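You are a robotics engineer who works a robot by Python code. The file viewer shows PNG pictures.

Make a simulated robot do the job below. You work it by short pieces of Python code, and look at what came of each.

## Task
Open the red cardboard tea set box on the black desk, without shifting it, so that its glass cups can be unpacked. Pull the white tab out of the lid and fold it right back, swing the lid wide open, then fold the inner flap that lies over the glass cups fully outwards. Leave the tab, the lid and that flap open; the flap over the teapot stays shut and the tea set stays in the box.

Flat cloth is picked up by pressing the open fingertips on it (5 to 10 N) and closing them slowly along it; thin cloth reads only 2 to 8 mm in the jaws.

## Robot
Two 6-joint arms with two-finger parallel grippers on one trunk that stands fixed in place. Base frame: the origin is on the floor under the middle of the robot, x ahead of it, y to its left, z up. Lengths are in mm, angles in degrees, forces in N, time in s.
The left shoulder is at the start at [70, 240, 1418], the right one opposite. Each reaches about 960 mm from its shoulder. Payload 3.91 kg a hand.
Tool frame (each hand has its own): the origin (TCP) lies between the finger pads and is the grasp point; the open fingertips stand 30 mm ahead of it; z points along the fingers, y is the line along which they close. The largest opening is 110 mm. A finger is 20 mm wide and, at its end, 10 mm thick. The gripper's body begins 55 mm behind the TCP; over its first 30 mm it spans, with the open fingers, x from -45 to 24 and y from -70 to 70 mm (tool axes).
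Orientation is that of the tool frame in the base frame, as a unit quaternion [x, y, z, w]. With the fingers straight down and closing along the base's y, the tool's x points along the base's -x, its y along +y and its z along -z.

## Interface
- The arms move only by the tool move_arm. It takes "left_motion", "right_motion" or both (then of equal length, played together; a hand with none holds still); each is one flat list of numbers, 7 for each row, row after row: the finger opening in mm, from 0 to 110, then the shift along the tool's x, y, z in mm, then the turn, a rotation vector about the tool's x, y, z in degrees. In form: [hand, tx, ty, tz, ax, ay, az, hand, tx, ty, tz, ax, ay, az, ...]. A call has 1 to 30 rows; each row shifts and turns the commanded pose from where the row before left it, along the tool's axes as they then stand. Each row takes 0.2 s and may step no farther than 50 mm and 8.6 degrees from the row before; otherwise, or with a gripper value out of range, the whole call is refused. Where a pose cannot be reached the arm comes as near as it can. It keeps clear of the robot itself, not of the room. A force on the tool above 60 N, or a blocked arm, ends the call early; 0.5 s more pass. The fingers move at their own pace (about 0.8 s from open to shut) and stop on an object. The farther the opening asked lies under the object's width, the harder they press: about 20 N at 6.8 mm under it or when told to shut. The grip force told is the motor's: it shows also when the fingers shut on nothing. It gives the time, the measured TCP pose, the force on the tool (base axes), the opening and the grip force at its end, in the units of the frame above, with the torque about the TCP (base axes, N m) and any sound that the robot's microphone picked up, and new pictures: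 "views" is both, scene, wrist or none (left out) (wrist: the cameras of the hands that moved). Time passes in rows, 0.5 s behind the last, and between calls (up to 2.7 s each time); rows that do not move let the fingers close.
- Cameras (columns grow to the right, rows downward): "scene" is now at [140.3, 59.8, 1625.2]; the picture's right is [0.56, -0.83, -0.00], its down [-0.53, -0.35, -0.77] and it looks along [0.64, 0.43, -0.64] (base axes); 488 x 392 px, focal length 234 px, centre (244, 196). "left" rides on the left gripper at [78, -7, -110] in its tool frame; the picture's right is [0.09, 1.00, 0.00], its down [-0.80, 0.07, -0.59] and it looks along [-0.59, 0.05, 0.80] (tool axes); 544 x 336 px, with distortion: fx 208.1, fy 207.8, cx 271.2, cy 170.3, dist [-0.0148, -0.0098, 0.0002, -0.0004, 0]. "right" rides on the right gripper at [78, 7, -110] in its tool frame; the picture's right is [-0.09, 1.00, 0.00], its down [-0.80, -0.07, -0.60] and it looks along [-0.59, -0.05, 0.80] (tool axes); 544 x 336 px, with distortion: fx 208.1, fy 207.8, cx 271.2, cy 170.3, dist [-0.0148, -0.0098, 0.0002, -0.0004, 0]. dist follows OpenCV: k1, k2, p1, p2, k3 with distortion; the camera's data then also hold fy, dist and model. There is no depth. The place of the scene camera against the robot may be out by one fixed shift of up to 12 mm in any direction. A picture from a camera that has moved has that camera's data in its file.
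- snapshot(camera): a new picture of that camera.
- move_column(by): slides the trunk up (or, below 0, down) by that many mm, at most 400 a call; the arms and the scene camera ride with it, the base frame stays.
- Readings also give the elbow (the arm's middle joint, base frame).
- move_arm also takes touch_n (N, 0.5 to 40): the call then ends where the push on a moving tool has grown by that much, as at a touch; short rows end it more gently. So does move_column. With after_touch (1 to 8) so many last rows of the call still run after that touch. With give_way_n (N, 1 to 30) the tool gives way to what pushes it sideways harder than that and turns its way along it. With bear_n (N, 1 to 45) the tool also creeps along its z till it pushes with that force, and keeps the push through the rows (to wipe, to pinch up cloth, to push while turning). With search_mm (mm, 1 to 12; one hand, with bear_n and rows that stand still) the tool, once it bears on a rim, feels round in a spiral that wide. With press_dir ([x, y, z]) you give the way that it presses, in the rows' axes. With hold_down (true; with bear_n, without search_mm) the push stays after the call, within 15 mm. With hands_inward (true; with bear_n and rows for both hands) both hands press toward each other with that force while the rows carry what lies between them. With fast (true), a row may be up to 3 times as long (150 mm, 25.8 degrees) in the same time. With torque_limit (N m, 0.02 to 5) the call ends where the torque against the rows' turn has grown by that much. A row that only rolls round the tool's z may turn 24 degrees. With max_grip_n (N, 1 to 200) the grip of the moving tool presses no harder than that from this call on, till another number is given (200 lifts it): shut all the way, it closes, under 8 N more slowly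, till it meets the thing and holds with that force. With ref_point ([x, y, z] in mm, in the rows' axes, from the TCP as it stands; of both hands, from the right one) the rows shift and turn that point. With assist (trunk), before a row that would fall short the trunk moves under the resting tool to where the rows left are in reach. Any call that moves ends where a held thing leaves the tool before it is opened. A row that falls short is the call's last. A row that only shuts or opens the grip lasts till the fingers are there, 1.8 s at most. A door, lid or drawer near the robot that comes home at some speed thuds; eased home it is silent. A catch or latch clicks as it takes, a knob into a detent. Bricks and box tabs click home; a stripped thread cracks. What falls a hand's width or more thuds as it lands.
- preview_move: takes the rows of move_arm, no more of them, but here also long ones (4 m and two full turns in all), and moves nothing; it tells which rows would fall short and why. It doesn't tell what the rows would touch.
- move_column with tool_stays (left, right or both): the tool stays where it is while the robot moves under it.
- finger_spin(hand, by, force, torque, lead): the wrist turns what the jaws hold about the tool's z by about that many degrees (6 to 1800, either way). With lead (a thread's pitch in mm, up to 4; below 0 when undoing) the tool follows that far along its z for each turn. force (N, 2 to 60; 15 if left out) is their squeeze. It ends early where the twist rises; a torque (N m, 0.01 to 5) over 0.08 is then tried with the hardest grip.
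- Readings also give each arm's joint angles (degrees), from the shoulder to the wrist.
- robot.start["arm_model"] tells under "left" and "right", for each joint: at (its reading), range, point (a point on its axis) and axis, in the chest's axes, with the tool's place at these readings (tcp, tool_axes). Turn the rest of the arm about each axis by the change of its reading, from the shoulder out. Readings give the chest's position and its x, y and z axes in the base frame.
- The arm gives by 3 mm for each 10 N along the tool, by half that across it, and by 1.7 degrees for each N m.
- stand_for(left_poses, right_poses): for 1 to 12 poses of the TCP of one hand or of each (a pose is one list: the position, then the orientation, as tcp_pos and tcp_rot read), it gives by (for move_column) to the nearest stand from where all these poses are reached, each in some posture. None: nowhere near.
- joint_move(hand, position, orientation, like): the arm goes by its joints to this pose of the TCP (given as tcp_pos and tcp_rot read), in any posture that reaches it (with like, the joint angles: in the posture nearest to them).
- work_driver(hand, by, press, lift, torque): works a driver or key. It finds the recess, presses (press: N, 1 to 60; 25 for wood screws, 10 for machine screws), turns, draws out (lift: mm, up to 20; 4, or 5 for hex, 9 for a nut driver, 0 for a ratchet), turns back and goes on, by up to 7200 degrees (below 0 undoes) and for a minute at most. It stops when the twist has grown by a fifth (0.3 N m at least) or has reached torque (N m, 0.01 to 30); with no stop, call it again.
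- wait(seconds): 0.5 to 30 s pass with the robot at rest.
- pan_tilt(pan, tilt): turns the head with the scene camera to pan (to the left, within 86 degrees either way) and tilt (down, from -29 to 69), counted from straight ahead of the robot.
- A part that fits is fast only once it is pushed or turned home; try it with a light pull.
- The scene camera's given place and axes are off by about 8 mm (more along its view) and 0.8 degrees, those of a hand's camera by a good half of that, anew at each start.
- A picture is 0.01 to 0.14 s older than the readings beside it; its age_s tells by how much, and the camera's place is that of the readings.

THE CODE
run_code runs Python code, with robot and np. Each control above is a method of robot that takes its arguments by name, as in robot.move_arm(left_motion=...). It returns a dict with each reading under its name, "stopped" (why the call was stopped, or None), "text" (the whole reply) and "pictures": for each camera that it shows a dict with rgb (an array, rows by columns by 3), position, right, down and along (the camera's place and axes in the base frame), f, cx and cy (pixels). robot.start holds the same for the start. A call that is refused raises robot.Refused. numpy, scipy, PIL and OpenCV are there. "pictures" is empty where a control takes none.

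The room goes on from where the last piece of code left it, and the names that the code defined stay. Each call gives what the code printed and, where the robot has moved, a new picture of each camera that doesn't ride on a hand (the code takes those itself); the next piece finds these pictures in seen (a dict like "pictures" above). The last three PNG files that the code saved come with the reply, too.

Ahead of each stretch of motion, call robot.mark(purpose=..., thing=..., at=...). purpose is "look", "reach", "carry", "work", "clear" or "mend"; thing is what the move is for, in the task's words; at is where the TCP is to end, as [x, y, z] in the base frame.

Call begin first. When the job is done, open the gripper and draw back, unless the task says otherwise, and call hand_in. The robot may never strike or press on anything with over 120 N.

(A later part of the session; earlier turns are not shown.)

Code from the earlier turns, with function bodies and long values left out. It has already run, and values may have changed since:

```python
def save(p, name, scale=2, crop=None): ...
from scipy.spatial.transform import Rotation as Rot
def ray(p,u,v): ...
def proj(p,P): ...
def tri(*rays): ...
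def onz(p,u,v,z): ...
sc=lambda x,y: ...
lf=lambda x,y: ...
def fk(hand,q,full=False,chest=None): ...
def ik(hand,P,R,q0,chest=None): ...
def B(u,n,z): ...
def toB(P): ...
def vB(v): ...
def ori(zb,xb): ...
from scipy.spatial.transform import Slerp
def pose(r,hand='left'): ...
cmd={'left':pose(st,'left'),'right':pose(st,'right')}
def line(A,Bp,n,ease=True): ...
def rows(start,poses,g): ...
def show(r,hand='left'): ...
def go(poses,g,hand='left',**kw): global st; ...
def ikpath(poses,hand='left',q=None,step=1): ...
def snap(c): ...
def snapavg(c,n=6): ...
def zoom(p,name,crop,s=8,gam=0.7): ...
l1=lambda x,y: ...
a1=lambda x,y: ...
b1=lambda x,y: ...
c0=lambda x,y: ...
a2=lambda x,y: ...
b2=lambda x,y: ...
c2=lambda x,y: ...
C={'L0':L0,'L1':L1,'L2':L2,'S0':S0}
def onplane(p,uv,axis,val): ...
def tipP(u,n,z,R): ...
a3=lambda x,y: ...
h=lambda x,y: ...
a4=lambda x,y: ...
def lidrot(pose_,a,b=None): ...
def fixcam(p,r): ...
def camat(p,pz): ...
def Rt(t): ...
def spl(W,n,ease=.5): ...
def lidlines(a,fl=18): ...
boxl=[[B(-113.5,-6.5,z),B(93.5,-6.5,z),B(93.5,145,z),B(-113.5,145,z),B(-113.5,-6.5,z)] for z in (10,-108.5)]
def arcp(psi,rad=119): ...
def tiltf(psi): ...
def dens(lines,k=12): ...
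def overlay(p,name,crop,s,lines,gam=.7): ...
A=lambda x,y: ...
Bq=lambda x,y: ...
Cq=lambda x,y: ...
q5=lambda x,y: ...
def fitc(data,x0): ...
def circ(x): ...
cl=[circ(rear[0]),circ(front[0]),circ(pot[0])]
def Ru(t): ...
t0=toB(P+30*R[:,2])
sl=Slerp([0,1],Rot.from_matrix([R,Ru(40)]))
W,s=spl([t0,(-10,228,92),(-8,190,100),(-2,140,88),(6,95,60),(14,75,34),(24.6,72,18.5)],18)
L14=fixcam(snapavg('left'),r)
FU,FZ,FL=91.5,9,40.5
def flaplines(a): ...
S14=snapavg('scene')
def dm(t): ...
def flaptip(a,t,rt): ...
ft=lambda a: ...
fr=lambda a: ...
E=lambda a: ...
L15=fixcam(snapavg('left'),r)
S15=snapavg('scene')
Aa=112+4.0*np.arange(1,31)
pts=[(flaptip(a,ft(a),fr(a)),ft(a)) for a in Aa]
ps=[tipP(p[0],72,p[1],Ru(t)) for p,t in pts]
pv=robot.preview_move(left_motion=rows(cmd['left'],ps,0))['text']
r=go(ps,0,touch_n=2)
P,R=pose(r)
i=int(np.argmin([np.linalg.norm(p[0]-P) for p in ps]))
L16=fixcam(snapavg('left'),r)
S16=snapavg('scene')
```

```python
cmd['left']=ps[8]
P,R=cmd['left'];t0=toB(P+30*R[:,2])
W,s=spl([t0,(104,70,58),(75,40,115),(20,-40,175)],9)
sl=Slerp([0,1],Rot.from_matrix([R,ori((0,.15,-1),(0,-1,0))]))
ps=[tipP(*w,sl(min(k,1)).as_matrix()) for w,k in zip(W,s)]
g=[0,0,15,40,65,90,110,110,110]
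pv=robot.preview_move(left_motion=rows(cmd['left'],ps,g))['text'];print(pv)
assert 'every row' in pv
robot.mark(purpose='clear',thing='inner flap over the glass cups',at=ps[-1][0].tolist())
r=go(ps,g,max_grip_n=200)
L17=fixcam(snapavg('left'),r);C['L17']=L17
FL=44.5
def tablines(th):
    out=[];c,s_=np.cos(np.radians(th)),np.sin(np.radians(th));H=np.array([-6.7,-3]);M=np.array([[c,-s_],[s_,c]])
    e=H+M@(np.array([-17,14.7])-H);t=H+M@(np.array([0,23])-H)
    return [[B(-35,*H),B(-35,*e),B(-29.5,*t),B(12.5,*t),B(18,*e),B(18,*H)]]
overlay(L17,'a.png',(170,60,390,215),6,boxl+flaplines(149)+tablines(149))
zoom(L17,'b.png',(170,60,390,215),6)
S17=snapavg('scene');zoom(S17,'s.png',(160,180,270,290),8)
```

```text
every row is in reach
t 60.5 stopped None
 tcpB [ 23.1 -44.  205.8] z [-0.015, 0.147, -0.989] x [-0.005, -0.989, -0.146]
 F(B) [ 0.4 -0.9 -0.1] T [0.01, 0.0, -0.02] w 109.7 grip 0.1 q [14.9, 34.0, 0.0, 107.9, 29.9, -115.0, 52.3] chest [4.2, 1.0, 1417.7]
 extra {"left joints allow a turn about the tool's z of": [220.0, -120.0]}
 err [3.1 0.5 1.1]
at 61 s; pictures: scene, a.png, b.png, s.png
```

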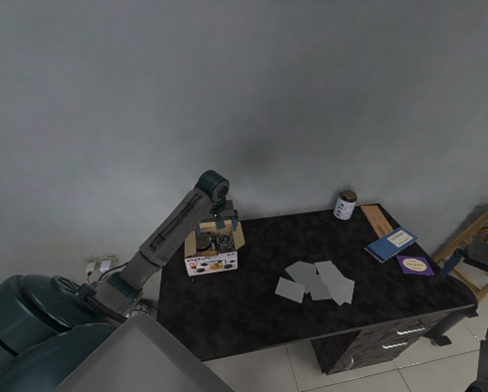

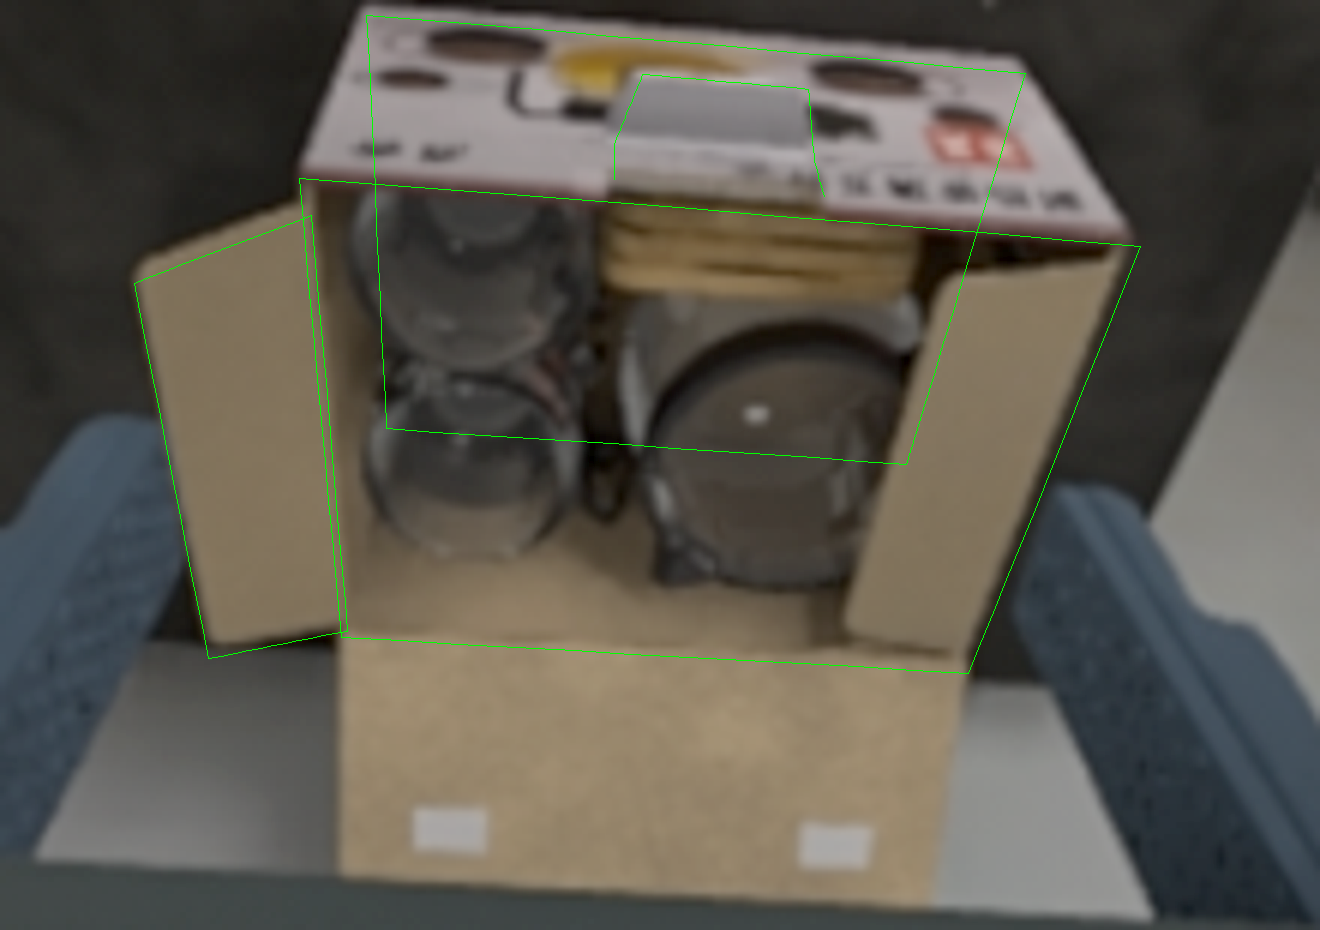

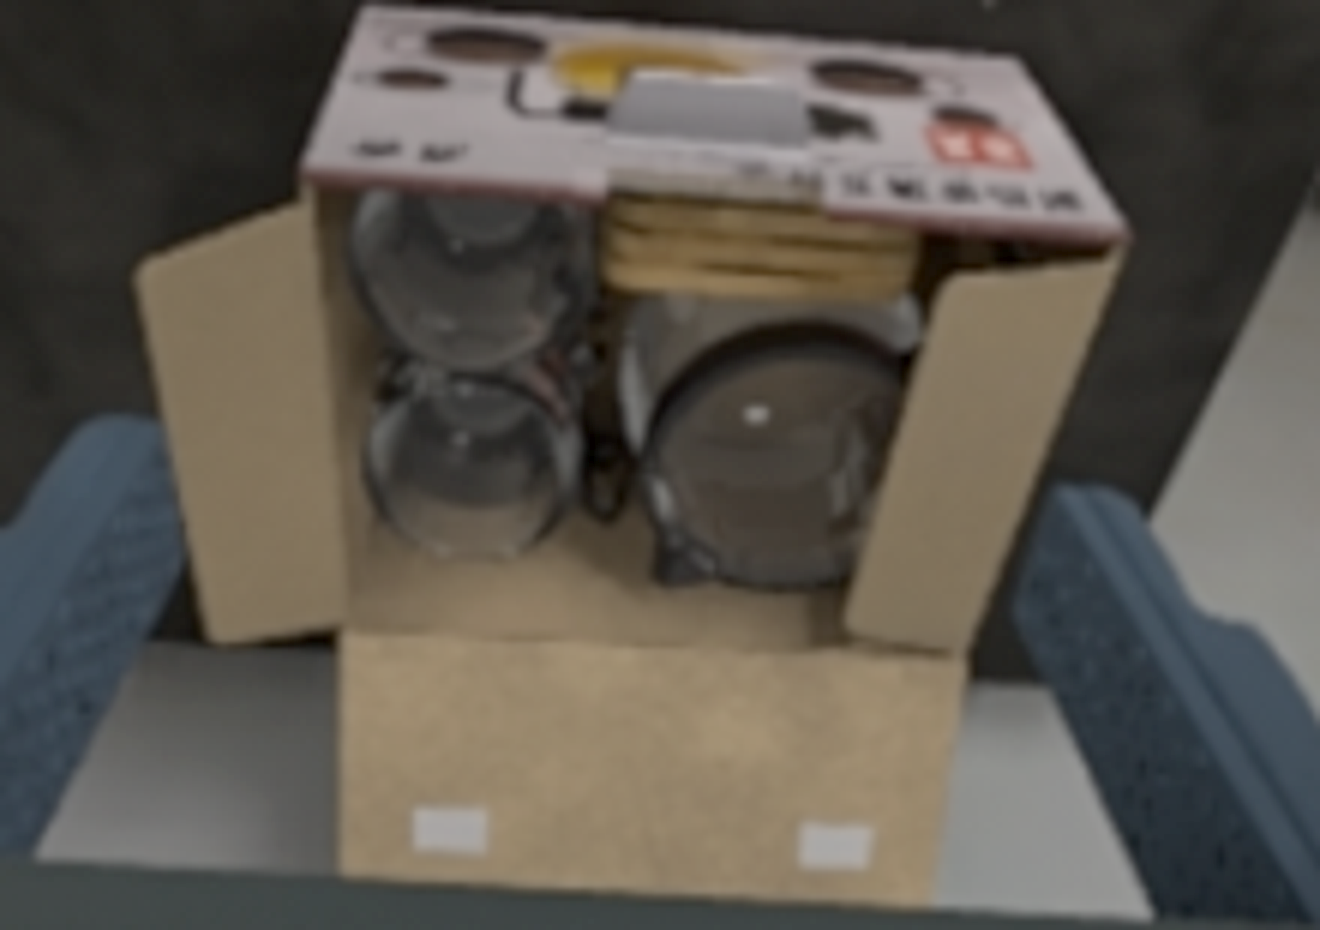

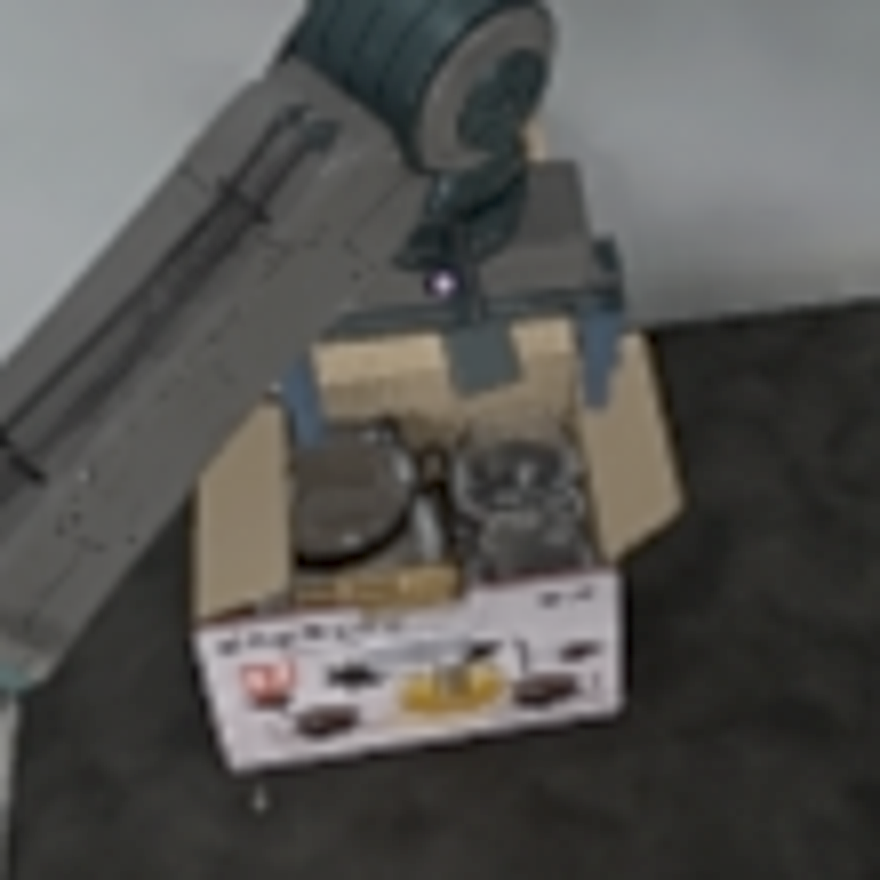

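Request:
hand_in()

```text
Handed in.
```

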